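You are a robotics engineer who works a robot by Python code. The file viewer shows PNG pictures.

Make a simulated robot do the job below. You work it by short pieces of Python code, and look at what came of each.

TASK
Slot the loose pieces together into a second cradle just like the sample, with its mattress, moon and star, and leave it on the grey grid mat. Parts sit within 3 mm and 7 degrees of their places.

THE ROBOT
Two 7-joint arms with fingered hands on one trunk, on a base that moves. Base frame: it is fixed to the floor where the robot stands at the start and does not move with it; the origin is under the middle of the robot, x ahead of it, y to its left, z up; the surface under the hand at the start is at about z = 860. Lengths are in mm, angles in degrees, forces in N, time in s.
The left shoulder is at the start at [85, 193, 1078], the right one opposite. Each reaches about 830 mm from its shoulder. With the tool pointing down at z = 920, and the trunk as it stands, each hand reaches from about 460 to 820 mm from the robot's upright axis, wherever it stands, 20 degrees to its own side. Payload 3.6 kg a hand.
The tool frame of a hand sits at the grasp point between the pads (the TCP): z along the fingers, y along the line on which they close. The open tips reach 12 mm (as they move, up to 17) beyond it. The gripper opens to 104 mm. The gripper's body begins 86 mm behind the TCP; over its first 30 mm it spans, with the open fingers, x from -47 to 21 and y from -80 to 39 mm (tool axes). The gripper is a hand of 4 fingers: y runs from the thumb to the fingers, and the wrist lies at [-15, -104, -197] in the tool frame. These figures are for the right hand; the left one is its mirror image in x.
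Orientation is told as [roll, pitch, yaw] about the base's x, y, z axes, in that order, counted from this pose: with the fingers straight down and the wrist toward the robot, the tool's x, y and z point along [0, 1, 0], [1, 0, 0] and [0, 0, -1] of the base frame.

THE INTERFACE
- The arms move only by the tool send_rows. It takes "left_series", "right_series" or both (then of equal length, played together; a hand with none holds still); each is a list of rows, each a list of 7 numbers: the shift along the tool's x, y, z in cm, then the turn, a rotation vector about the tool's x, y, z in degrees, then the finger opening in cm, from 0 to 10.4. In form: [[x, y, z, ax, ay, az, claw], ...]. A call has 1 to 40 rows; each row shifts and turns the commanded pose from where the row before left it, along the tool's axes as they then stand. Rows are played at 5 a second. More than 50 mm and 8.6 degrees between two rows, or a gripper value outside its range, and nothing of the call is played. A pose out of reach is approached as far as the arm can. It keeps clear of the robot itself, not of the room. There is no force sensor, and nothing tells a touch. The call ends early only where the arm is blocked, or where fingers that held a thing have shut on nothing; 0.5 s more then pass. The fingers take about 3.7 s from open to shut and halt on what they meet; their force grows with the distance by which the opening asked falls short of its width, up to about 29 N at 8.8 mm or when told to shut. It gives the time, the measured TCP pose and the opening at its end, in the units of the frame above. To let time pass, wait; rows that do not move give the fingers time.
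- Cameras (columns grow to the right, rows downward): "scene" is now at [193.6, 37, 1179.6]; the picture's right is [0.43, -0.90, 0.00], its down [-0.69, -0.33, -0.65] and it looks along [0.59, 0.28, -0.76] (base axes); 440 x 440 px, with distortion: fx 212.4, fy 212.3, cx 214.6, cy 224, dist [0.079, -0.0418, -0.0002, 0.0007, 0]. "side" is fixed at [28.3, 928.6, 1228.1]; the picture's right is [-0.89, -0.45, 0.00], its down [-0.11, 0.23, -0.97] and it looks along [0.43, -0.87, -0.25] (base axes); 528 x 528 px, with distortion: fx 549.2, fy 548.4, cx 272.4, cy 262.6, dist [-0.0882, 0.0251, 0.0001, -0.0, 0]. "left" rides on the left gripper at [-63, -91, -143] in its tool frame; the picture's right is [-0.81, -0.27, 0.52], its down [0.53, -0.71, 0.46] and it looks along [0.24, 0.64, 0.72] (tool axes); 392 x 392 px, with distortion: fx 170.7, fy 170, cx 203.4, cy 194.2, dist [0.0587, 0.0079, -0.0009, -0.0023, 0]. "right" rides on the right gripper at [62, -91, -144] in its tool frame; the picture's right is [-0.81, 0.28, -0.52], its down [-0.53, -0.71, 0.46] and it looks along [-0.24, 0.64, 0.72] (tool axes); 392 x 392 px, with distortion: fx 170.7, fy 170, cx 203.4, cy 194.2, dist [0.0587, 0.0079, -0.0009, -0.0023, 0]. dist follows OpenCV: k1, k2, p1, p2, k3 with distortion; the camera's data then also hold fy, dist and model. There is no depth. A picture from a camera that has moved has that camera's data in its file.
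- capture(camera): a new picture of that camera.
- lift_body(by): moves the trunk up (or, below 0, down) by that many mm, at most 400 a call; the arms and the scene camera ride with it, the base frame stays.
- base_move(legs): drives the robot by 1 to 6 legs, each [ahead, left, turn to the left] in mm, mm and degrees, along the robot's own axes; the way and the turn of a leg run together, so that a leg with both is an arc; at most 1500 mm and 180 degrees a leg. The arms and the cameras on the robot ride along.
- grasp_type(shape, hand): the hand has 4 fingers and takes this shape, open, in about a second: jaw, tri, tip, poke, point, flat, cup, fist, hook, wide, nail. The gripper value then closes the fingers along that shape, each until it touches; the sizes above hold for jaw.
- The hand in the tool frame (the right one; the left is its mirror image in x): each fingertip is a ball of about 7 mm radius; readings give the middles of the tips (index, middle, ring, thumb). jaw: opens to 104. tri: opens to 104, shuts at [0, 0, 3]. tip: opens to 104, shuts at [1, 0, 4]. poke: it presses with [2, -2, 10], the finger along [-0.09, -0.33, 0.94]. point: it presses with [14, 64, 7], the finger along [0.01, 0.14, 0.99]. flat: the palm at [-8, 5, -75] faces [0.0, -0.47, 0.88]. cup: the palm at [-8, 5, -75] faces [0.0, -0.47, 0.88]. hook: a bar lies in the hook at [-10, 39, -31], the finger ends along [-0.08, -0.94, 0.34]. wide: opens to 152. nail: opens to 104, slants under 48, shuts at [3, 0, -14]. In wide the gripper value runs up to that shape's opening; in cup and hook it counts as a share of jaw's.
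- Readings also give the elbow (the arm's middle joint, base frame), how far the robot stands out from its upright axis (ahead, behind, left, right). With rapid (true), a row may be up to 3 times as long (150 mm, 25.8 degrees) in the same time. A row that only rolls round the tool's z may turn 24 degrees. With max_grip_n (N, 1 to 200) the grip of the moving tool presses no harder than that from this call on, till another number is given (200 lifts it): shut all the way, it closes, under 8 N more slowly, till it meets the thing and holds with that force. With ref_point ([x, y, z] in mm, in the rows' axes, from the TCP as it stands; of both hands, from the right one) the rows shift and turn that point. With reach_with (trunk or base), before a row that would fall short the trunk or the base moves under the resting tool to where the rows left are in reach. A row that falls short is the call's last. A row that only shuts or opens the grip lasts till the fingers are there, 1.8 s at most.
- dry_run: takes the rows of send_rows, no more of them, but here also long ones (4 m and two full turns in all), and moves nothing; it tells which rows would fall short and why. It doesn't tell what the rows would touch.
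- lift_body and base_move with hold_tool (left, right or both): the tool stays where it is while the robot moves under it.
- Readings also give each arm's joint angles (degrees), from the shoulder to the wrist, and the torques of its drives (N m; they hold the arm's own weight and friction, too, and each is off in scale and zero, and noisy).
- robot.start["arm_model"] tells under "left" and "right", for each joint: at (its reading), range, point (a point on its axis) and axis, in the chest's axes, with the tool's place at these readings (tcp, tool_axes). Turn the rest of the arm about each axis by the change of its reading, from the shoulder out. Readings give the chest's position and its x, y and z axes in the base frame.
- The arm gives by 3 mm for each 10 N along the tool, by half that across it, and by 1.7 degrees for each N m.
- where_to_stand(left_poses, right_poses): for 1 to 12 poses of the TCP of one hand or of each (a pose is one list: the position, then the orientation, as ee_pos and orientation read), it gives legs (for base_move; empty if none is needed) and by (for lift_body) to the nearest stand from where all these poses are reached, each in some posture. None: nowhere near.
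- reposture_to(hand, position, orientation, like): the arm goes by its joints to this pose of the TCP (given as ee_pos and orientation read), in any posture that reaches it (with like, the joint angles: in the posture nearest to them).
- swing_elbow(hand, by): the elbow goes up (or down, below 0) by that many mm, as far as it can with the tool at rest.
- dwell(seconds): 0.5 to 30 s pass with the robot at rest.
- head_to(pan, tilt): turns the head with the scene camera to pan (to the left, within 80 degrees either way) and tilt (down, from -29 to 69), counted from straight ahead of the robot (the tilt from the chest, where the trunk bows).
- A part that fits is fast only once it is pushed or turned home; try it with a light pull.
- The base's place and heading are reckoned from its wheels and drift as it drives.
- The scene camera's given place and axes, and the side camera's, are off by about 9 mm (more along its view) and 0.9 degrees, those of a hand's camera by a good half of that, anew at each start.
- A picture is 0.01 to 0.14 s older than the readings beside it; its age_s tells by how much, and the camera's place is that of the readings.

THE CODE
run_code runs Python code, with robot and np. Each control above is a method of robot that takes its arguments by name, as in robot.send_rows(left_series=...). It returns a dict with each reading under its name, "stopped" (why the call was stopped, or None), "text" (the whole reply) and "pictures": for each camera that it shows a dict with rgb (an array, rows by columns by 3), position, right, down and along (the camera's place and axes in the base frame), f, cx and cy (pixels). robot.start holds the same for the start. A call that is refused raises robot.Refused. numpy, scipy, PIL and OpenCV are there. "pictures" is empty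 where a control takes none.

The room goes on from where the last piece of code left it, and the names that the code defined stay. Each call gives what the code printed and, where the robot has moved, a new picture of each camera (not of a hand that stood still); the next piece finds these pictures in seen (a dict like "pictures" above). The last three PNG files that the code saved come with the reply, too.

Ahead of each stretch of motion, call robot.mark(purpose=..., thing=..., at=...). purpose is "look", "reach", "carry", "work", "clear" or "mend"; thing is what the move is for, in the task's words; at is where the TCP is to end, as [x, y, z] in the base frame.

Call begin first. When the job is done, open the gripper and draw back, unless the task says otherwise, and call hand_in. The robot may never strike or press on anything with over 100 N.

Request:
begin()

```text
The code runs in /workdir/runs/start0.
time: 0.0
left_ee_pos: [324.9, 406.1, 1180.8]
left_orientation: [0.0, 0.0, 0.0]
left_grip_width: 103.9
left_shape: jaw
left_fingertips: [[-6.1, 57.4, 3.4], [11.1, 58.6, 3.6], [28.1, 60.5, 0.0], [0.1, -59.1, 2.1]]
left_joint angles: [80.4, 120.7, -4.2, 107.9, 120.8, -86.8, 13.3]
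left_joint torques: [1.22, 8.37, 4.85, -3.25, -0.2, 0.53, 0.01]
left_elbow: [-9.4, 462.0, 1205.7]
right_ee_pos: [419.4, -22.9, 1179.8]
right_orientation: [0.0, 0.0, 0.0]
right_grip_width: 103.8
right_shape: jaw
right_fingertips: [[5.9, 57.3, 2.7], [-11.5, 58.4, 4.1], [-27.6, 58.5, -0.8], [0.8, -58.7, 1.9]]
right_joint angles: [154.2, 23.1, -62.9, 105.9, -89.3, 115.2, -98.5]
right_joint torques: [7.55, 0.42, 3.01, -1.54, -0.84, -0.11, 0.0]
right_elbow: [334.9, -292.2, 1241.6]
trunk travel left (down, up): [-308.0, 229.0]
robot x, y, heading: [2.0, 1.4, -0.1]
stands out: [496.0, 283.0, 534.0, 360.0]
chest position: [69.5, 1.0, 1088.0]
chest axes: [[0.8303, 0.0, -0.5574], [0.0, 1.0, 0.0], [0.5574, 0.0, 0.8303]]
head pan, tilt: [25.6, 49.6]
at 0 s; pictures: scene, right, left, side
```

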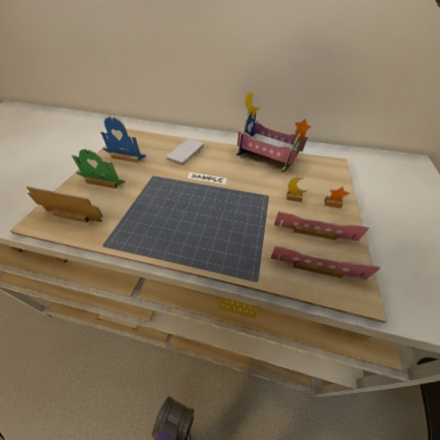

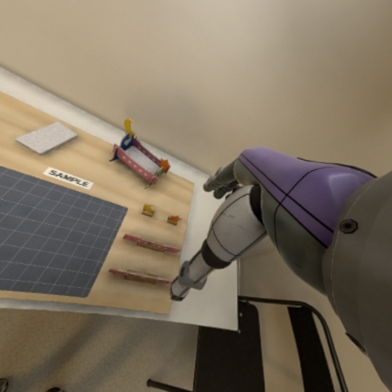

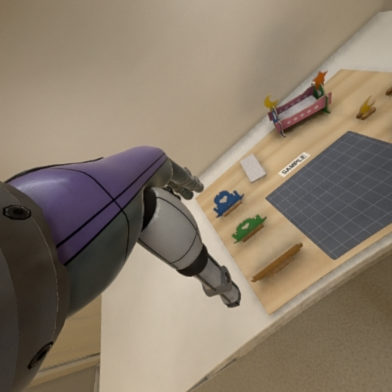

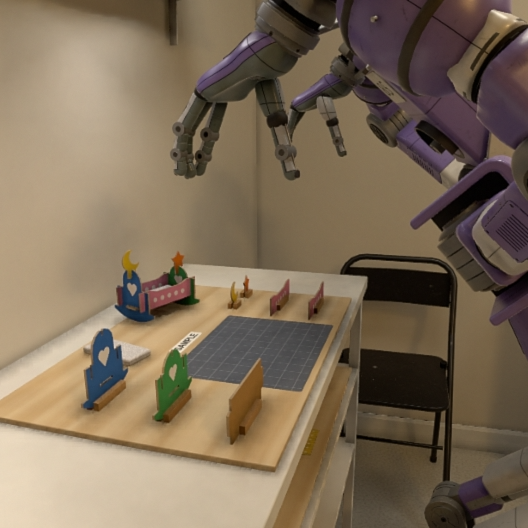

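```python
import cv2, os
from PIL import Image
print(robot.start.keys())
print(robot.start['text'])
P=robot.start['pictures']
for k,v in P.items():
    print(k,{a:(b if a!='rgb' else b.shape) for a,b in v.items()})
def crop(pic,box,s,name):
    im=pic['rgb'] if isinstance(pic,dict) else pic
    x0,y0,x1,y1=box
    c=cv2.resize(im[y0:y1,x0:x1],None,fx=s,fy=s,interpolation=cv2.INTER_CUBIC)
    Image.fromarray(c).save(name)
crop(P['scene'],(0,70,440,340),3,'a.png')
crop(P['side'],(60,230,360,460),4.5,'b.png')
crop(P['side'],(100,240,220,330),10,'c.png')
```

```text
dict_keys(['stopped', 'text', 'time', 'left_ee_pos', 'left_orientation', 'left_grip_width', 'left_shape', 'left_fingertips', 'left_joint angles', 'left_joint torques', 'left_elbow', 'right_ee_pos', 'right_orientation', 'right_grip_width', 'right_shape', 'right_fingertips', 'right_joint angles', 'right_joint torques', 'right_elbow', 'trunk travel left (down, up)', 'robot x, y, heading', 'stands out', 'chest position', 'chest axes', 'head pan, tilt', 'pictures', 'arm_model'])
time: 0.0
left_ee_pos: [324.9, 406.1, 1180.8]
left_orientation: [0.0, 0.0, 0.0]
left_grip_width: 103.9
left_shape: jaw
left_fingertips: [[-6.1, 57.4, 3.4], [11.1, 58.6, 3.6], [28.1, 60.5, 0.0], [0.1, -59.1, 2.1]]
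left_joint angles: [80.4, 120.7, -4.2, 107.9, 120.8, -86.8, 13.3]
left_joint torques: [1.22, 8.37, 4.85, -3.25, -0.2, 0.53, 0.01]
left_elbow: [-9.4, 462.0, 1205.7]
right_ee_pos: [419.4, -22.9, 1179.8]
right_orientation: [0.0, 0.0, 0.0]
right_grip_width: 103.8
right_shape: jaw
right_fingertips: [[5.9, 57.3, 2.7], [-11.5, 58.4, 4.1], [-27.6, 58.5, -0.8], [0.8, -58.7, 1.9]]
right_joint angles: [154.2, 23.1, -62.9, 105.9, -89.3, 115.2, -98.5]
right_joint torques: [7.55, 0.42, 3.01, -1.54, -0.84, -0.11, 0.0]
right_elbow: [334.9, -292.2, 1241.6]
trunk travel left (down, up): [-308.0, 229.0]
robot x, y, heading: [2.0, 1.4, -0.1]
stands out: [496.0, 283.0, 534.0, 360.0]
chest position: [69.5, 1.0, 1088.0]
chest axes: [[0.8303, 0.0, -0.5574], [0.0, 1.0, 0.0], [0.5574, 0.0, 0.8303]]
head pan, tilt: [25.6, 49.6]
scene {'position': array([ 193.6,   37. , 1179.6]), 'right': array([ 0.4313, -0.9022,  0.    ]), 'down': array([-0.6868, -0.3283, -0.6485]), 'along': array([ 0.5851,  0.2797, -0.7612]), 'f': 212.4, 'cx': 214.6, 'cy': 224.0, 'fy': 212.3, 'dist': array([ 0.079 , -0.0418, -0.0002,  0.0007,  0.    ]), 'model': 'radial', 'age_s': 0.041, 'rgb': (440, 440, 3)}
right {'position': array([ 327.4,   39.9, 1323.7]), 'right': array([ 0.2746, -0.8108,  0.5169]), 'down': array([-0.7125, -0.5326, -0.4568]), 'along': array([ 0.6457, -0.2429, -0.724 ]), 'f': 170.7, 'cx': 203.4, 'cy': 194.2, 'fy': 170.0, 'dist': array([ 0.0587,  0.0079, -0.0009, -0.0023,  0.    ]), 'model': 'radial', 'age_s': 0.019, 'rgb': (392, 392, 3)}
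left {'position': array([ 233. ,  343.9, 1326.3]), 'right': array([-0.2755, -0.8105, -0.5169]), 'down': array([-0.7121,  0.5333, -0.4566]), 'along': array([ 0.6458,  0.2423, -0.7241]), 'f': 170.7, 'cx': 203.4, 'cy': 194.2, 'fy': 170.0, 'dist': array([ 0.0587,  0.0079, -0.0009, -0.0023,  0.    ]), 'model': 'radial', 'age_s': 0.045, 'rgb': (392, 392, 3)}
side {'position': array([  28.3,  928.6, 1228.1]), 'right': array([-0.8945, -0.4471,  0.    ]), 'down': array([-0.1131,  0.2263, -0.9675]), 'along': array([ 0.4326, -0.8654, -0.253 ]), 'f': 549.2, 'cx': 272.4, 'cy': 262.6, 'fy': 548.4, 'dist': array([-0.0882,  0.0251,  0.0001, -0.    ,  0.    ]), 'model': 'radial', 'age_s': 0.106, 'rgb': (528, 528, 3)}
at 0 s; pictures: a.png, b.png, c.png
```

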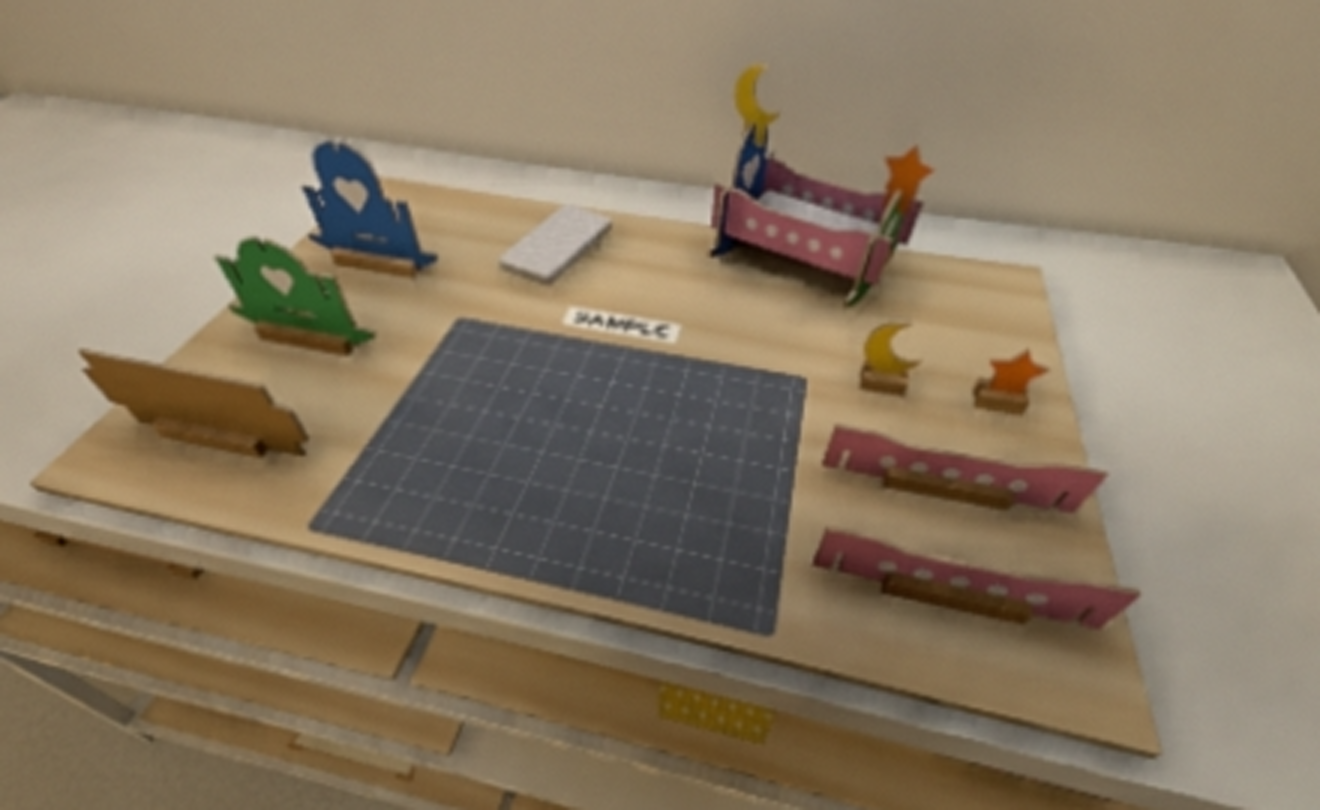

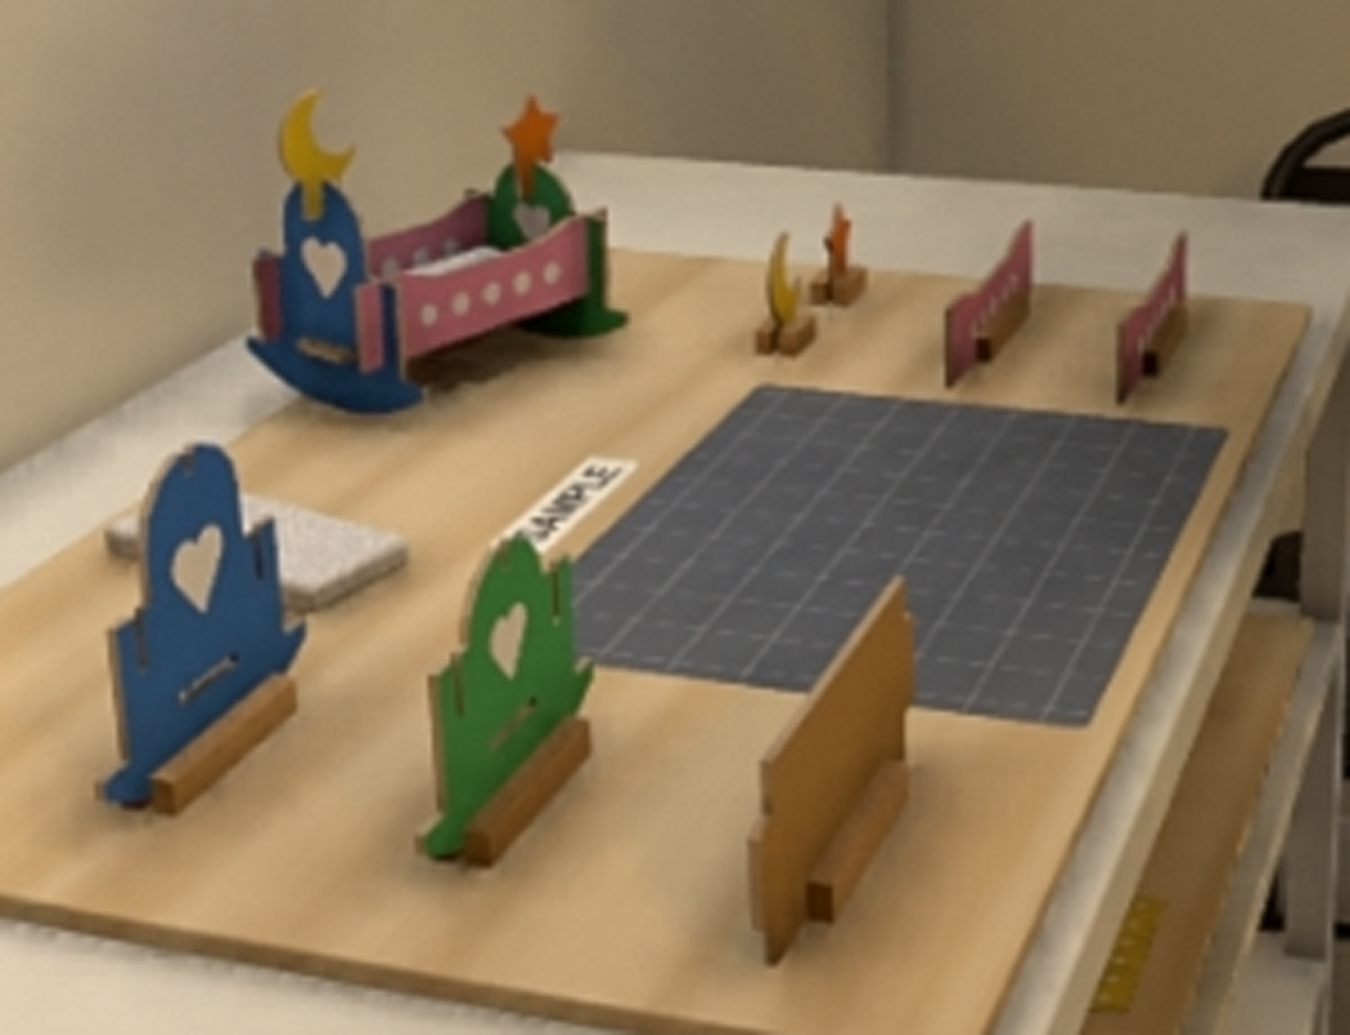

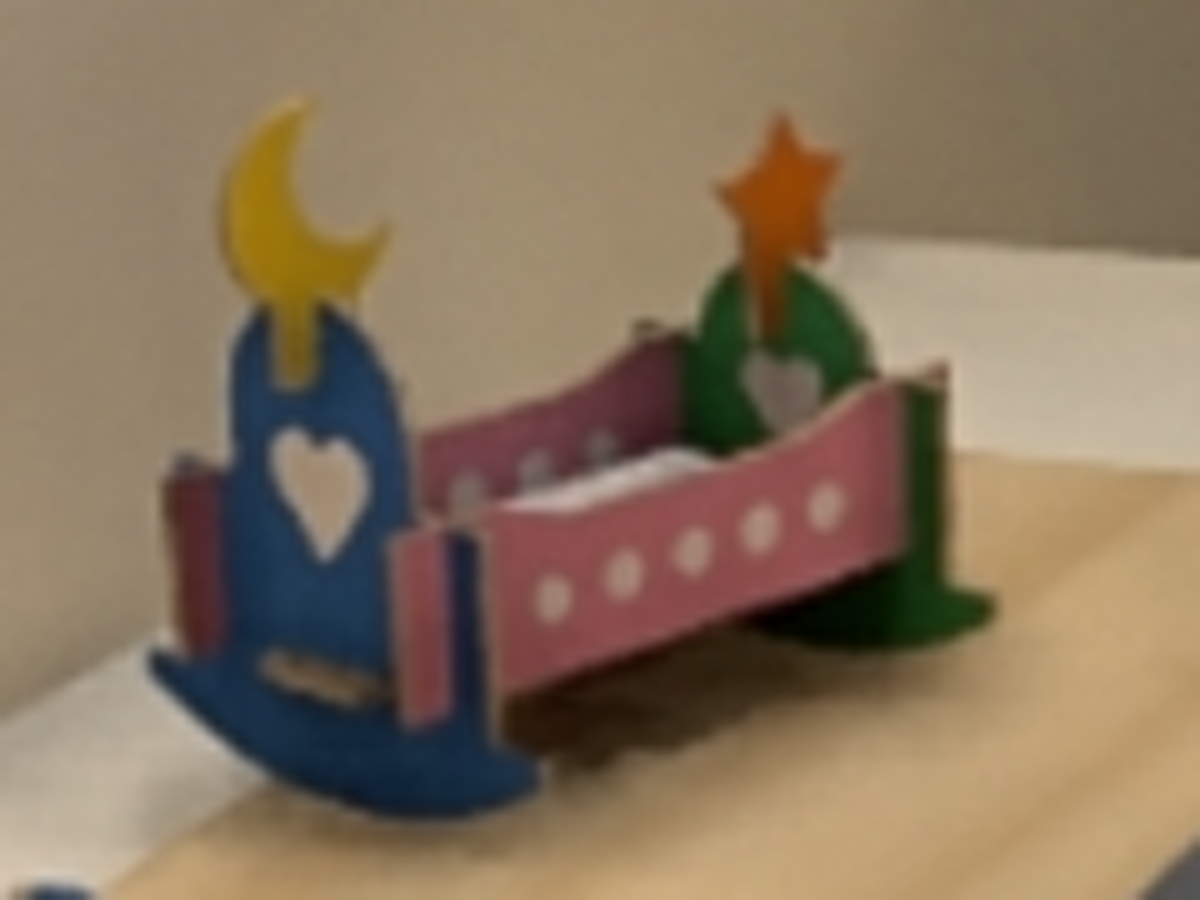

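```python
import time
from scipy.spatial.transform import Rotation as Rot
from scipy.optimize import least_squares
def cap(cam,n=8):
    acc=None
    for i in range(n):
        r=robot.capture(camera=cam)
        p=r['pictures'][cam]
        acc=p['rgb'].astype(np.float32) if acc is None else acc+p['rgb']
    p=dict(p); p['rgbf']=acc/n; p['rgb']=np.clip(acc/n+0.5,0,255).astype(np.uint8); p['cam']=cam
    return p
t=time.time()
r=robot.capture(camera='scene'); print(r.keys(), r['text'], time.time()-t)
A0={c:cap(c) for c in ['scene','side','left','right']}
print(time.time()-t)
print(np.std(A0['side']['rgbf']-P['side']['rgb']))
crop(A0['side'],(70,320,280,450),6.5,'a.png')
crop(A0['right'],(0,100,200,320),5,'b.png')
crop(A0['left'],(190,60,392,300),5,'c.png')
print(robot.start['arm_model'])
```

```text
dict_keys(['stopped', 'text', 'taken', 'pictures']) taken 0.6180644035339355
11.131726741790771
0.8120697
{'left': {'at': [80.43, 120.7, -4.17, 107.89, 120.76, -86.81, 13.26], 'range': [[-66.0, 170.0], [-23.0, 147.0], [-147.0, 147.0], [2.0, 144.0], [-164.0, 164.0], [-115.0, 115.0], [-172.0, 172.0]], 'point': [[20.0, 124.6, 0.0], [20.0, 192.6, 0.0], [-27.1, 273.1, 7.9], [-130.4, 462.0, 54.8], [-108.2, 465.1, 148.9], [-35.5, 420.2, 325.1], [16.5, 420.3, 307.1]], 'axis': [[0.0, -1.0, 0.0], [0.1662, 0.0, 0.9861], [0.5034, -0.8599, -0.0848], [0.8336, 0.5091, -0.2142], [-0.371, 0.2289, -0.9], [-0.0747, -0.9734, -0.2168], [-0.9448, -0.0005, 0.3275]], 'slides': [False, False, False, False, False, False, False], 'tcp': [161.2, 405.3, 219.6], 'tool_axes': [[-0.0005, 1.0, 0.0001], [0.8302, 0.0003, 0.5575], [0.5575, 0.0004, -0.8302]]}, 'right': {'at': [154.24, 23.13, -62.91, 105.91, -89.32, 115.16, -98.53], 'range': [[-66.0, 170.0], [-23.0, 147.0], [-147.0, 147.0], [2.0, 144.0], [-164.0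, 164.0], [-115.0, 115.0], [-172.0, 172.0]], 'point': [[20.0, -124.6, 0.0], [20.0, -192.6, 0.0], [57.4, -229.4, 77.5], [137.2, -291.3, 273.4], [113.3, -213.3, 325.2], [43.3, -38.0, 377.3], [95.2, -38.0, 359.3]], 'axis': [[0.0, -1.0, 0.0], [0.9006, 0.0, -0.4346], [0.3997, -0.3928, 0.8283], [-0.8796, -0.4188, 0.2259], [-0.3578, 0.8951, 0.2661], [-0.324, 0.1482, -0.9344], [0.9448, 0.0001, -0.3276]], 'slides': [False, False, False, False, False, False, False], 'tcp': [239.9, -22.9, 271.8], 'tool_axes': [[-0.0001, 1.0, 0.0], [0.8303, 0.0001, 0.5574], [0.5574, 0.0, -0.8303]]}}
at 0 s; pictures: a.png, b.png, c.png
```

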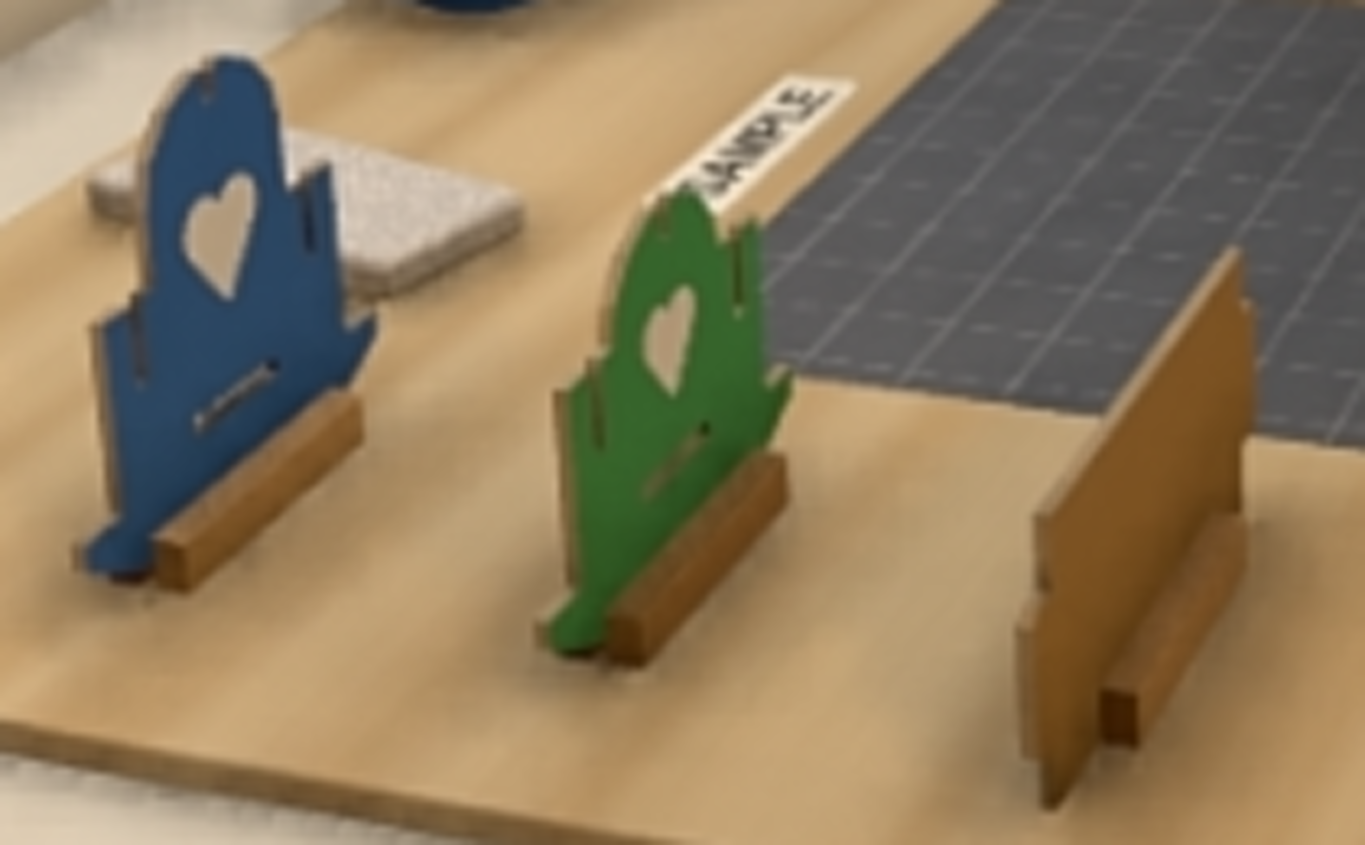

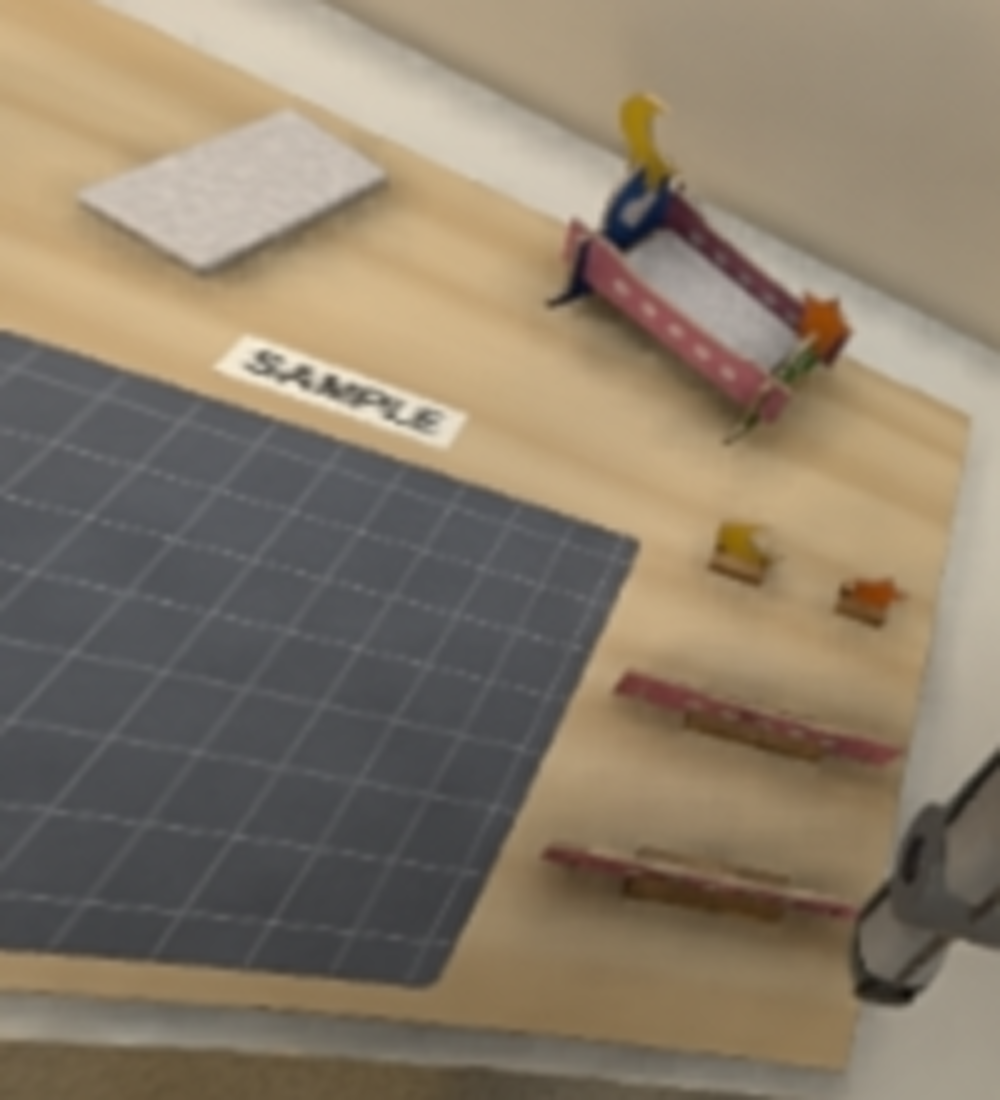

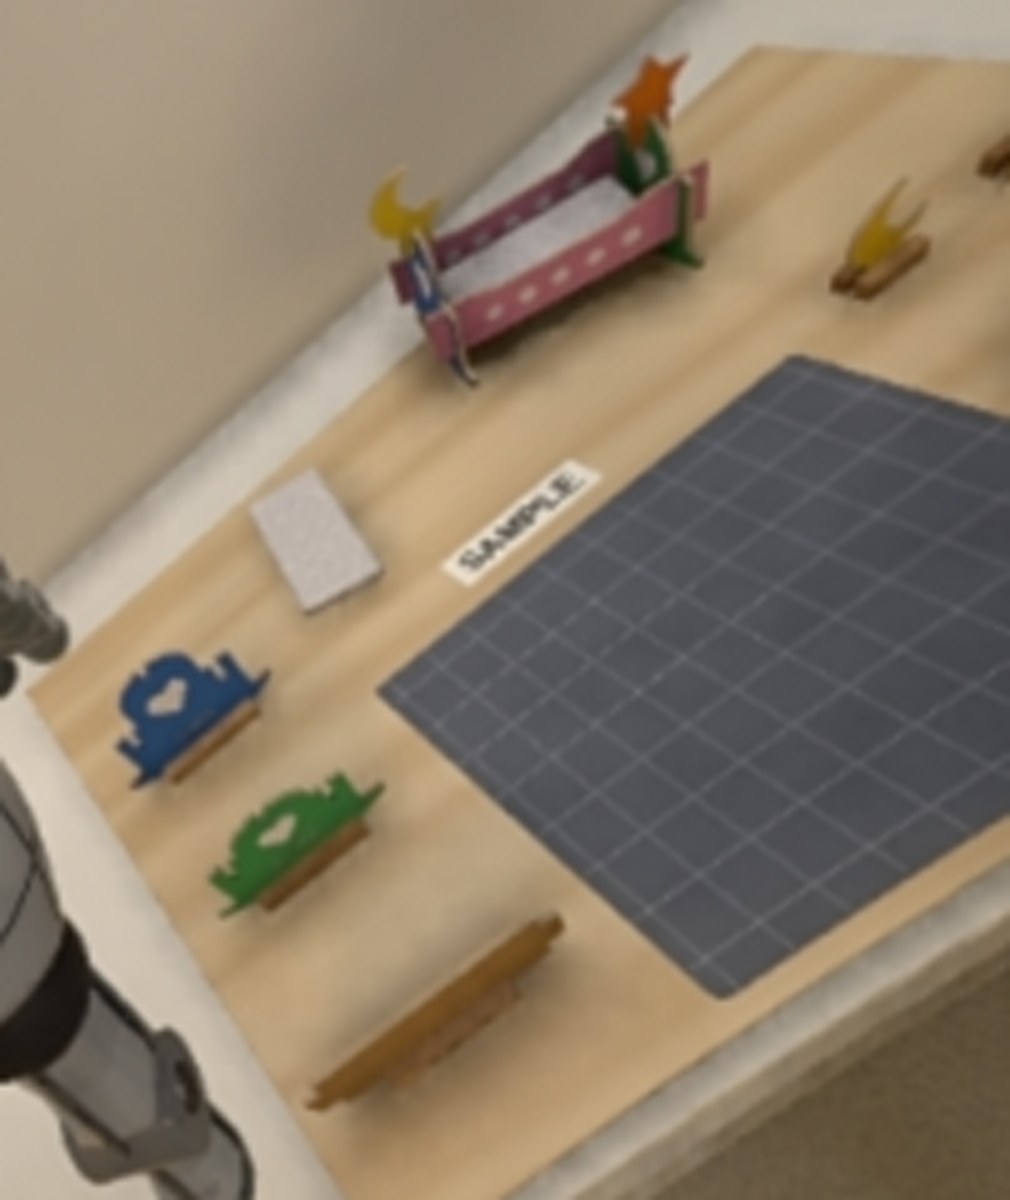

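```python
from scipy.ndimage import map_coordinates, gaussian_filter
from PIL import ImageDraw
def camR(p):
    R=np.array([p['right'],p['down'],p['along']]).T
    u,s,vt=np.linalg.svd(R); return u@vt
def proj(p,X):
    X=np.asarray(X,float); R=p.get('R',None)
    if R is None: R=camR(p)
    c=(X-p.get('C',p['position']))@R
    x=c[...,0]/c[...,2]; y=c[...,1]/c[...,2]
    k1,k2,p1,p2,k3=p['dist']; r2=x*x+y*y
    d=1+k1*r2+k2*r2**2+k3*r2**3
    xd=x*d+2*p1*x*y+p2*(r2+2*x*x); yd=y*d+p1*(r2+2*y*y)+2*p2*x*y
    o=np.stack([p['f']*xd+p['cx'],p['fy']*yd+p['cy']],-1)
    bad=(c[...,2]<=1)|(r2>2.7)
    o[bad]=-1000
    return o
def ray(p,uv):
    uv=np.asarray(uv,float).reshape(-1,1,2)
    K=np.array([[p['f'],0,p['cx']],[0,p['fy'],p['cy']],[0,0,1]])
    n=cv2.undistortPointsIter(uv,K,np.array(p['dist']),None,None,(3,50,1e-9)).reshape(-1,2)
    R=p.get('R',None)
    if R is None: R=camR(p)
    d=np.c_[n,np.ones(len(n))]@R.T
    return d/np.linalg.norm(d,axis=1,keepdims=True)
def onplane(p,uv,o,n=(0,0,1)):
    d=ray(p,uv); C=p.get('C',p['position']); n=np.array(n,float)
    if np.isscalar(o): o=n*o
    t=((np.array(o)-C)@n)/(d@n)
    return C+d*t[:,None]
def tri(obs):
    Aa=np.zeros((3,3));b=np.zeros(3)
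    for p,uv in obs:
        d=ray(p,uv)[0];M=np.eye(3)-np.outer(d,d);Aa+=M;b+=M@p.get('C',p['position'])
    X=np.linalg.solve(Aa,b)
    r=least_squares(lambda X:np.concatenate([proj(p,X[None])[0]-uv for p,uv in obs]),X)
    return r.x,r.fun
def samp(p,uv,order=3):
    im=p.get('rgbf',p['rgb']).astype(np.float32)
    return np.stack([map_coordinates(im[...,c],[uv[...,1],uv[...,0]],order=order,mode='constant') for c in range(3)],-1)
def rect(p,o,ex,ey,ur,vr,s):
    # picture: columns along ex from ur[0]..ur[1], rows from vr[1] (top) to vr[0]
    us=np.arange(ur[0],ur[1],1/s); vs=np.arange(vr[1],vr[0],-1/s)
    U,V=np.meshgrid(us,vs)
    X=np.array(o,float)+U[...,None]*np.array(ex,float)+V[...,None]*np.array(ey,float)
    uv=proj(p,X).astype(np.float32)
    return np.clip(cv2.remap(p.get('rgbf',p['rgb']).astype(np.float32),uv[...,0],uv[...,1],cv2.INTER_CUBIC),0,255).astype(np.uint8)
def grid(im,ur,vr,s,step,lines=True):
    I=Image.fromarray(im).convert('RGB'); d=ImageDraw.Draw(I,'RGBA')
    for u in np.arange(np.ceil(ur[0]/step)*step,ur[1],step):
        x=(u-ur[0])*s; d.line([x,0,x,I.size[1] if lines else 6],fill=(255,255,255,60)); d.text((x+2,2),'%g'%u,fill=(255,0,0,255))
    for v in np.arange(np.ceil(vr[0]/step)*step,vr[1],step):
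        y=(vr[1]-v)*s; d.line([0,y,I.size[0] if lines else 6,y],fill=(255,255,255,60)); d.text((2,y+1),'%g'%v,fill=(255,0,0,255))
    return np.array(I)
def top(p,z=860,s=0.8,ur=(-650,300),vr=(250,850),step=50):
    return grid(rect(p,(0,0,z),(0,-1,0),(1,0,0),ur,vr,s),ur,vr,s,step)
def save(im,n): Image.fromarray(im).save(n)
save(np.vstack([np.hstack([top(A0['scene']),top(A0['side'])]),np.hstack([top(A0['left']),top(A0['right'])])]),'a.png')
```

```text
at 0 s; pictures: a.png
```

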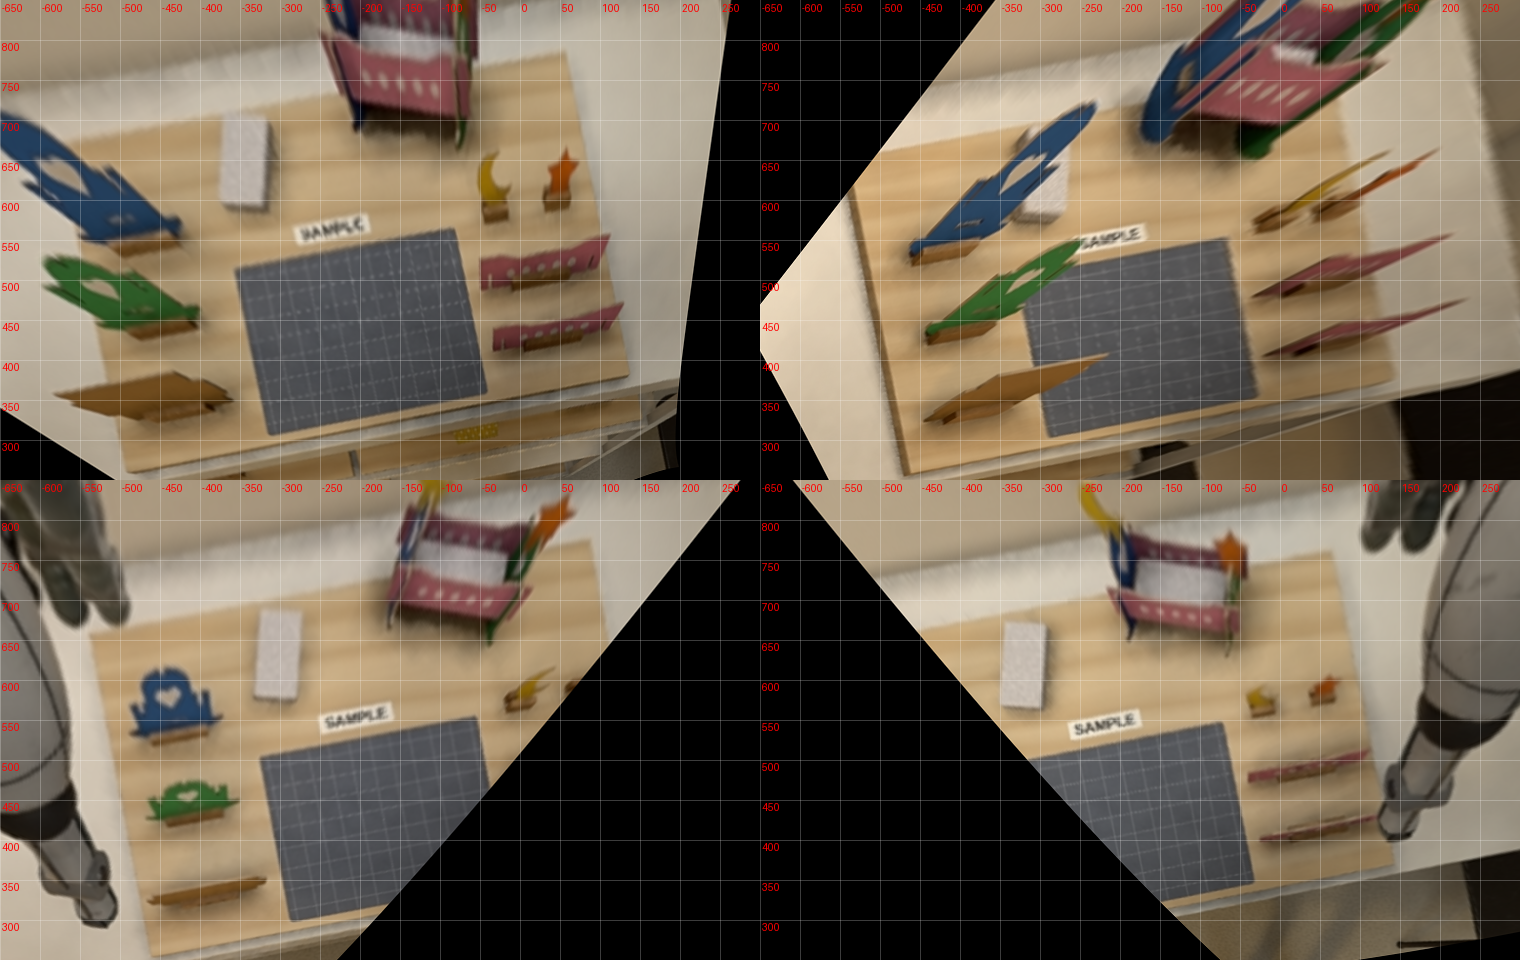

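```python
def zoom(p,box,s,step=10,overlay=None,gain=1.0,gamma=1.0,pts=None):
    x0,y0,x1,y1=box
    im=p.get('rgbf',p['rgb']).astype(np.float32)
    us=x0+np.arange(int((x1-x0)*s))/s; vs=y0+np.arange(int((y1-y0)*s))/s
    U,V=np.meshgrid(us,vs)
    c=cv2.remap(im,U.astype(np.float32),V.astype(np.float32),cv2.INTER_CUBIC)
    c=255*np.clip(c*gain/255,0,1)**gamma
    I=Image.fromarray(c.astype(np.uint8)); d=ImageDraw.Draw(I,'RGBA')
    if step:
        for u in range(int(np.ceil(x0/step)*step),int(x1),step):
            d.line([(u-x0)*s,0,(u-x0)*s,8],fill=(255,0,0,255)); d.text(((u-x0)*s+2,8),str(u),fill=(255,0,0,255))
        for v in range(int(np.ceil(y0/step)*step),int(y1),step):
            d.line([0,(v-y0)*s,8,(v-y0)*s],fill=(255,0,0,255)); d.text((10,(v-y0)*s-4),str(v),fill=(255,0,0,255))
    if overlay:
        for item in overlay:
            L,col=item if isinstance(item,tuple) else (item,(0,255,255,200))
            q=proj(p,np.asarray(L,float))
            for a,b in zip(q[:-1],q[1:]):
                if a[0]>-999 and b[0]>-999: d.line([(a[0]-x0)*s,(a[1]-y0)*s,(b[0]-x0)*s,(b[1]-y0)*s],fill=col)
    if pts is not None:
        for a in pts:
            x,y=(a[0]-x0)*s,(a[1]-y0)*s; d.ellipse([x-1.2,y-1.2,x+1.2,y+1.2],fill=(255,0,0,255))
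    return np.array(I)
def un(xy,s,o): return (np.array(xy)+0.5)/s-0.5+np.array(o)
obs0={'scene':{'mFL':un((458,317),3,(0,70)),'mFR':un((807,377),3,(0,70)),'mNL':un((308,528),3,(0,70)),'mNR':un((773,636),3,(0,70)),'bFR':un((1041,267),3,(0,70)),'bNR':un((1160,750),3,(0,70)),'bNL':un((32,483),3,(0,70))},
'side':{'mFR':un((757,384),4.5,(60,230)),'mNR':un((1229,430),4.5,(60,230)),'mNL':un((1088,725),4.5,(60,230)),'bNR':un((1310,306),4.5,(60,230)),'bNL':(273,466)},
'left':{'mFL':un((376,690),5,(190,60)),'mFR':un((793,353),5,(190,60)),'mNL':un((722,1001),5,(190,60)),'bFR':un((755,44),5,(190,60)),'bFL':un((27,691),5,(190,60))},
'right':{'mFR':un((640,541),5,(0,100)),'mNR':un((435,988),5,(0,100)),'bFR':un((972,416),5,(0,100)),'bNR':un((848,1071),5,(0,100))}}
def adj(p,d):
    q=dict(p); R=camR(p); q['R']=R@Rot.from_rotvec(np.radians(d[3:6])).as_matrix(); q['C']=p['position']+R@np.array(d[:3]); return q
def Rz(a): return Rot.from_euler('z',a,degrees=True).as_matrix()
def tabpts(t):
    x,y,z,a,mw,ml,bx0,bx1,by0,by1=t
    L={'mFL':(mw,ml,0),'mFR':(mw,-ml,0),'mNL':(-mw,ml,0),'mNR':(-mw,-ml,0),'bFL':(bx1,by1,-.5),'bFR':(bx1,by0,-.5),'bNL':(bx0,by1,-.5),'bNR':(bx0,by0,-.5)}
    return {k:np.array([x,y,z])+Rz(a)@np.array(v) for k,v in L.items()}
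cams=['scene','side','left','right']
def res(v):
    T=tabpts(v[:10]); o=[]
    for i,c in enumerate(cams):
        d=v[10+6*i:16+6*i]; q=adj(A0[c],d)
        for k,uv in obs0[c].items(): o+=list((proj(q,T[k][None])[0]-uv)/0.5)
        s=1 if i<2 else 0.55
        o+=list(d/np.array([5,5,7,.5,.5,.5])/s)
    return o
r=least_squares(res,np.r_[430,180,866,10,105,135,-120,290,-310,310,np.zeros(24)])
np.set_printoptions(precision=2,suppress=True,linewidth=160)
print(r.x[:10]); print(r.x[10:].reshape(4,6)); print(r.cost, np.array(r.fun))
tab=r.x[:10]; CAL={c:r.x[10+6*i:16+6*i] for i,c in enumerate(cams)}
B0={c:adj(A0[c],CAL[c]) for c in cams}
TO=tab[:3]; TR=Rz(tab[3])
ur=(-150,150);vr=(-120,150)
f=lambda c:grid(rect(B0[c],TO,-TR[:,1],TR[:,0],ur,vr,2.5),ur,vr,2.5,25,False)
save(np.vstack([np.hstack([f('scene'),f('side')]),np.hstack([f('left'),f('right')])]),'a.png')
```

```text
[ 421.86  181.88  871.77   10.96  101.09  132.88 -110.3   284.08 -306.54  307.65]
[[ 2.74  4.32 -4.68 -0.38  0.5   0.07]
 [ 2.77 -0.04  6.12  0.45  0.12 -0.09]
 [-1.57  1.54  3.91 -0.27 -0.17 -0.  ]
 [ 1.15 -1.32 -1.78  0.09  0.19  0.15]]
10.295971072152781 [ 1.34  0.49 -0.13 -0.09 -0.15  0.74 -0.35  0.02 -0.15 -0.49  0.09 -0.   -0.29 -0.6   0.55  0.86 -0.67 -0.76  1.    0.15  0.46 -0.21  0.2  -0.28 -1.23  0.88
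 -0.12 -0.12  0.71 -0.36  0.55 -0.01  0.87  0.9   0.23 -0.18 -0.2   0.05  0.31 -0.27 -0.29 -0.31 -0.    0.32  0.01  0.92 -0.57  0.56  1.02 -0.99 -0.62 -0.
  0.97  0.03 -0.82  0.45  0.69 -0.08 -0.04 -0.75  0.42 -0.48 -0.46  0.31  0.68  0.54]
at 0 s; pictures: a.png
```

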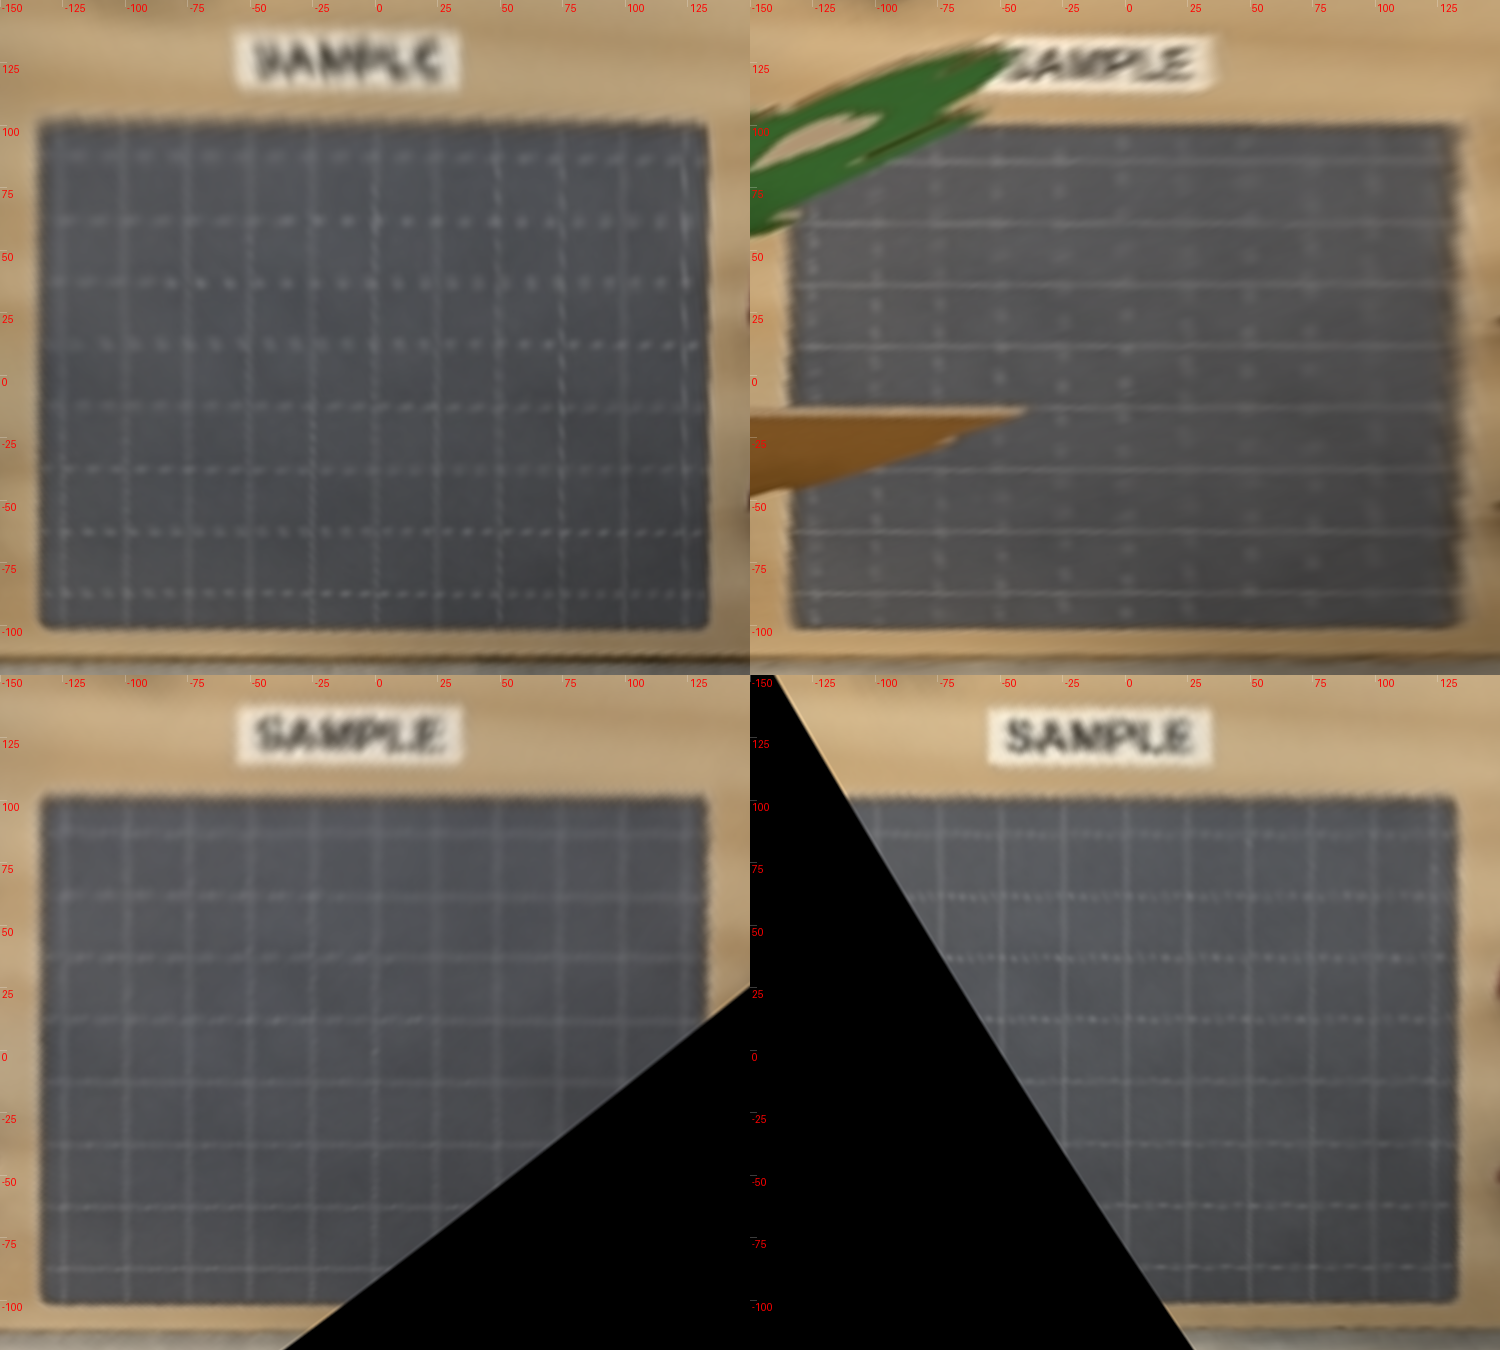

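```python
def getim(p):
    if '_im' not in p: p['_im']=p.get('rgbf',p['rgb']).astype(np.float32)
    return p['_im']
def sampq(p,uv):
    sh=uv.shape[:-1]; u=uv.reshape(-1,2)
    im=getim(p)
    if '_sp' not in p:
        from scipy.ndimage import spline_filter
        p['_sp']=[spline_filter(im[...,c],3,mode='nearest') for c in range(3)]
    return np.stack([map_coordinates(p['_sp'][c],[u[:,1],u[:,0]],order=3,prefilter=False,mode='nearest') for c in range(3)],-1).reshape(*sh,3)
def profile(p,a,b,rng=3.0,n=9):
    X=a+(b-a)*np.linspace(0,1,n)[:,None]; q=proj(p,X)
    H,W=p['rgb'].shape[:2]
    if q.min()<rng+1 or q.max()>W-2-rng: return None
    t=q[-1]-q[0]; L=np.linalg.norm(t)
    if L<1e-6: return None
    t/=L; nn=np.array([-t[1],t[0]]); s=np.arange(-rng,rng+.01,0.1)
    pr=sampq(p,q[:,None,:]+s[None,:,None]*nn).mean(0)
    return s,pr,q[n//2],nn,L
def peak(s,g,lim):
    m=np.abs(s)<=lim; i=np.argmax(np.where(m,g,-1e9))
    if i<=0 or i>=len(s)-1 or not(m[i-1] and m[i+1]): return None
    d=(g[i-1]-g[i+1])/(2*(g[i-1]-2*g[i]+g[i+1])-1e-12)
    return s[i]+d*0.1,g[i],i
# table features in table frame. params g: mw,ml,bx0,bx1,by0,by1,lx0,lx1,ly0,ly1,zb
G=np.array([101.7,133.6,-111,285.8,-308.4,309.5,114.5,137,-35,56,-0.6])
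def feats(g):
    mw,ml,bx0,bx1,by0,by1,lx0,lx1,ly0,ly1,zb=g; F=[]
    xs=np.arange(-87.5,88,25); ys=np.arange(-125,126,25.)
    for x in xs:
        for y in ys[:-1]: F.append(('r',(x,y+3,0),(x,y+22,0)))
    for y in ys:
        for x in xs[:-1]: F.append(('r',(x+3,y,0),(x+22,y,0)))
    def edge(k,a,b,n,m=6):
        a=np.array(a,float);b=np.array(b,float);u=(b-a)/np.linalg.norm(b-a);a=a+u*m;b=b-u*m
        for i in range(n): F.append((k,a+(b-a)*i/n,a+(b-a)*(i+1)/n))
    edge('m',(mw,-ml,0),(mw,ml,0),12);edge('m',(-mw,-ml,0),(-mw,ml,0),12);edge('m',(-mw,ml,0),(mw,ml,0),9);edge('m',(-mw,-ml,0),(mw,-ml,0),9)
    edge('bF',(bx1,by0,zb),(bx1,by1,zb),20);edge('bR',(bx0,by0,zb),(bx1,by0,zb),14);edge('bL',(bx0,by1,zb),(bx1,by1,zb),14);edge('bN',(bx0,by0,zb),(bx0,by1,zb),20)
    edge('l',(lx0,ly0,zb),(lx0,ly1,zb),4,4);edge('l',(lx1,ly0,zb),(lx1,ly1,zb),4,4);edge('l',(lx0,ly0,zb),(lx1,ly0,zb),1,4);edge('l',(lx0,ly1,zb),(lx1,ly1,zb),1,4)
    return [f[0] for f in F],np.array([f[1] for f in F],float),np.array([f[2] for f in F],float)
def inT(p,TO,TR):
    q=dict(p); q['R']=TR.T@p['R']; q['C']=TR.T@(p['C']-TO); return q
def ismat(c): return c.max()<125 and c.max()-c.min()<16 and c.min()>22
def iswood(c): return c[0]>85 and 0.72<c[1]/c[0]<0.88 and 0.40<c[2]/c[0]<0.72
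def iswhite(c): return c[0]>110 and c[2]/c[0]>0.74
def meas_table(q,g,lim=1.6):
    K,Aa,Bb=feats(g); out=[]
    for i,(k,a,b) in enumerate(zip(K,Aa,Bb)):
        C=q['C']
        if (k=='bL' and C[1]>g[5]-5) or (k=='bN' and C[0]<g[2]+5) or (k=='bR' and C[1]<g[4]+5): continue
        r=profile(q,a,b,lim+2.5,15)
        if r is None: continue
        s,pr,c,nn,L=r
        if k=='r':
            y=pr.mean(1); gg=y-0.5*(np.roll(y,18)+np.roll(y,-18))
        elif k=='m': gg=np.abs(np.gradient(pr.mean(1)))*10
        else: gg=np.abs(np.gradient(pr[:,2]))*10
        pk=peak(s,gg,lim)
        if pk is None: continue
        o,h,j=pk; c0=pr[j-22];c1=pr[j+22]
        if k=='r': ok=ismat(c0) and ismat(c1) and h>3 and abs(c0.mean()-c1.mean())<0.6*h and h<70
        elif k=='m': ok=(ismat(c0) and iswood(c1)) or (ismat(c1) and iswood(c0))
        else: ok=(iswhite(c0) and iswood(c1)) or (iswhite(c1) and iswood(c0))
        if ok: out.append((i,*(c+nn*o),*nn,{'r':1,'m':0.6}.get(k,0.6)))
    return np.array(out).reshape(-1,6)
def res_table(q,mid,M):
    if len(M)==0: return np.zeros(0)
    return ((proj(q,mid[M[:,0].astype(int)])-M[:,1:3])*M[:,3:5]).sum(1)*M[:,5]
v=np.r_[TO,tab[3],G,np.concatenate([CAL[c] for c in cams])]; v[2]-=2
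for it in range(4):
    Ms={c:meas_table(inT(adj(A0[c],v[15+6*i:21+6*i]),v[:3],Rz(v[3])),v[4:15]) for i,c in enumerate(cams)}
    def res(v):
        K,a,b=feats(v[4:15]); mid=(a+b)/2; o=[[(v[14]+0.6)/0.3]]
        for i,c in enumerate(cams):
            d=v[15+6*i:21+6*i]
            o.append(res_table(inT(adj(A0[c],d),v[:3],Rz(v[3])),mid,Ms[c])/0.1)
            o.append(d/np.array([5,5,7,.5,.5,.5])/(1 if i<2 else .55))
        return np.concatenate(o)
    r=least_squares(res,v,loss='soft_l1',f_scale=2); v=r.x
    print({c:len(Ms[c]) for c in cams},np.median(np.abs(r.fun)),v[:15])
print(v[15:].reshape(4,6))
TO=v[:3].copy();TA=v[3];TR=Rz(TA);G=v[4:15].copy();CAL={c:v[15+6*i:21+6*i].copy() for i,c in enumerate(cams)}
T0={c:inT(adj(A0[c],CAL[c]),TO,TR) for c in cams}
for c in cams: print(c,T0[c]['C'])
save(np.vstack([np.hstack([zoom(T0['scene'],(0,100,400,330),1.8,0,pts=Ms['scene'][:,1:3]),zoom(T0['side'],(0,250,400,480),1.8,0,pts=Ms['side'][:,1:3])]),
np.hstack([zoom(T0['left'],(150,50,390,320),3,0,pts=Ms['left'][:,1:3]),zoom(T0['right'],(0,60,240,330),3,0,pts=Ms['right'][:,1:3])])]),'a.png')
ur=(-330,330);vr=(-130,330)
f=lambda c:grid(rect(T0[c],(0,0,0),(0,-1,0),(1,0,0),ur,vr,1.15),ur,vr,1.15,50,True)
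save(np.vstack([np.hstack([f('scene'),f('side')]),np.hstack([f('left'),f('right')])]),'b.png')
```

```text
{'scene': 236, 'side': 171, 'left': 194, 'right': 151} 0.5819962974190446 [ 422.69  180.33  867.09   10.98  102.25  134.65  -51.    286.7  -309.96  309.39  115.98  138.61  -34.89   55.52   -0.62]
{'scene': 234, 'side': 173, 'left': 192, 'right': 154} 0.587985695678646 [ 422.53  180.34  867.21   10.99  102.24  134.65   42.01  286.72 -309.88  309.32  115.98  138.72  -34.89   55.53   -0.62]
{'scene': 235, 'side': 174, 'left': 193, 'right': 156} 0.5870338743512866 [ 422.7   180.43  867.31   10.99  102.24  134.65   25.77  286.86 -310.    309.28  116.07  138.8   -34.89   55.55   -0.7 ]
{'scene': 235, 'side': 173, 'left': 193, 'right': 156} 0.5810405936583579 [ 422.66  180.34  867.27   10.99  102.24  134.65   55.88  286.76 -309.97  309.29  116.01  138.74  -34.89   55.52   -0.62]
[[ 3.3   6.13 -3.48 -0.51  0.75 -0.03]
 [ 4.11  0.97  0.23  0.35  0.04  0.11]
 [-3.09  2.13  7.41 -0.37  0.26 -0.2 ]
 [ 3.66 -0.77 -1.33 -0.01  0.18  0.1 ]]
scene [-258.05 -101.99  311.  ]
side [-248.46  808.63  359.83]
left [-149.92  201.26  454.28]
right [-120.03 -122.04  459.64]
at 0 s; pictures: a.png, b.png
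```

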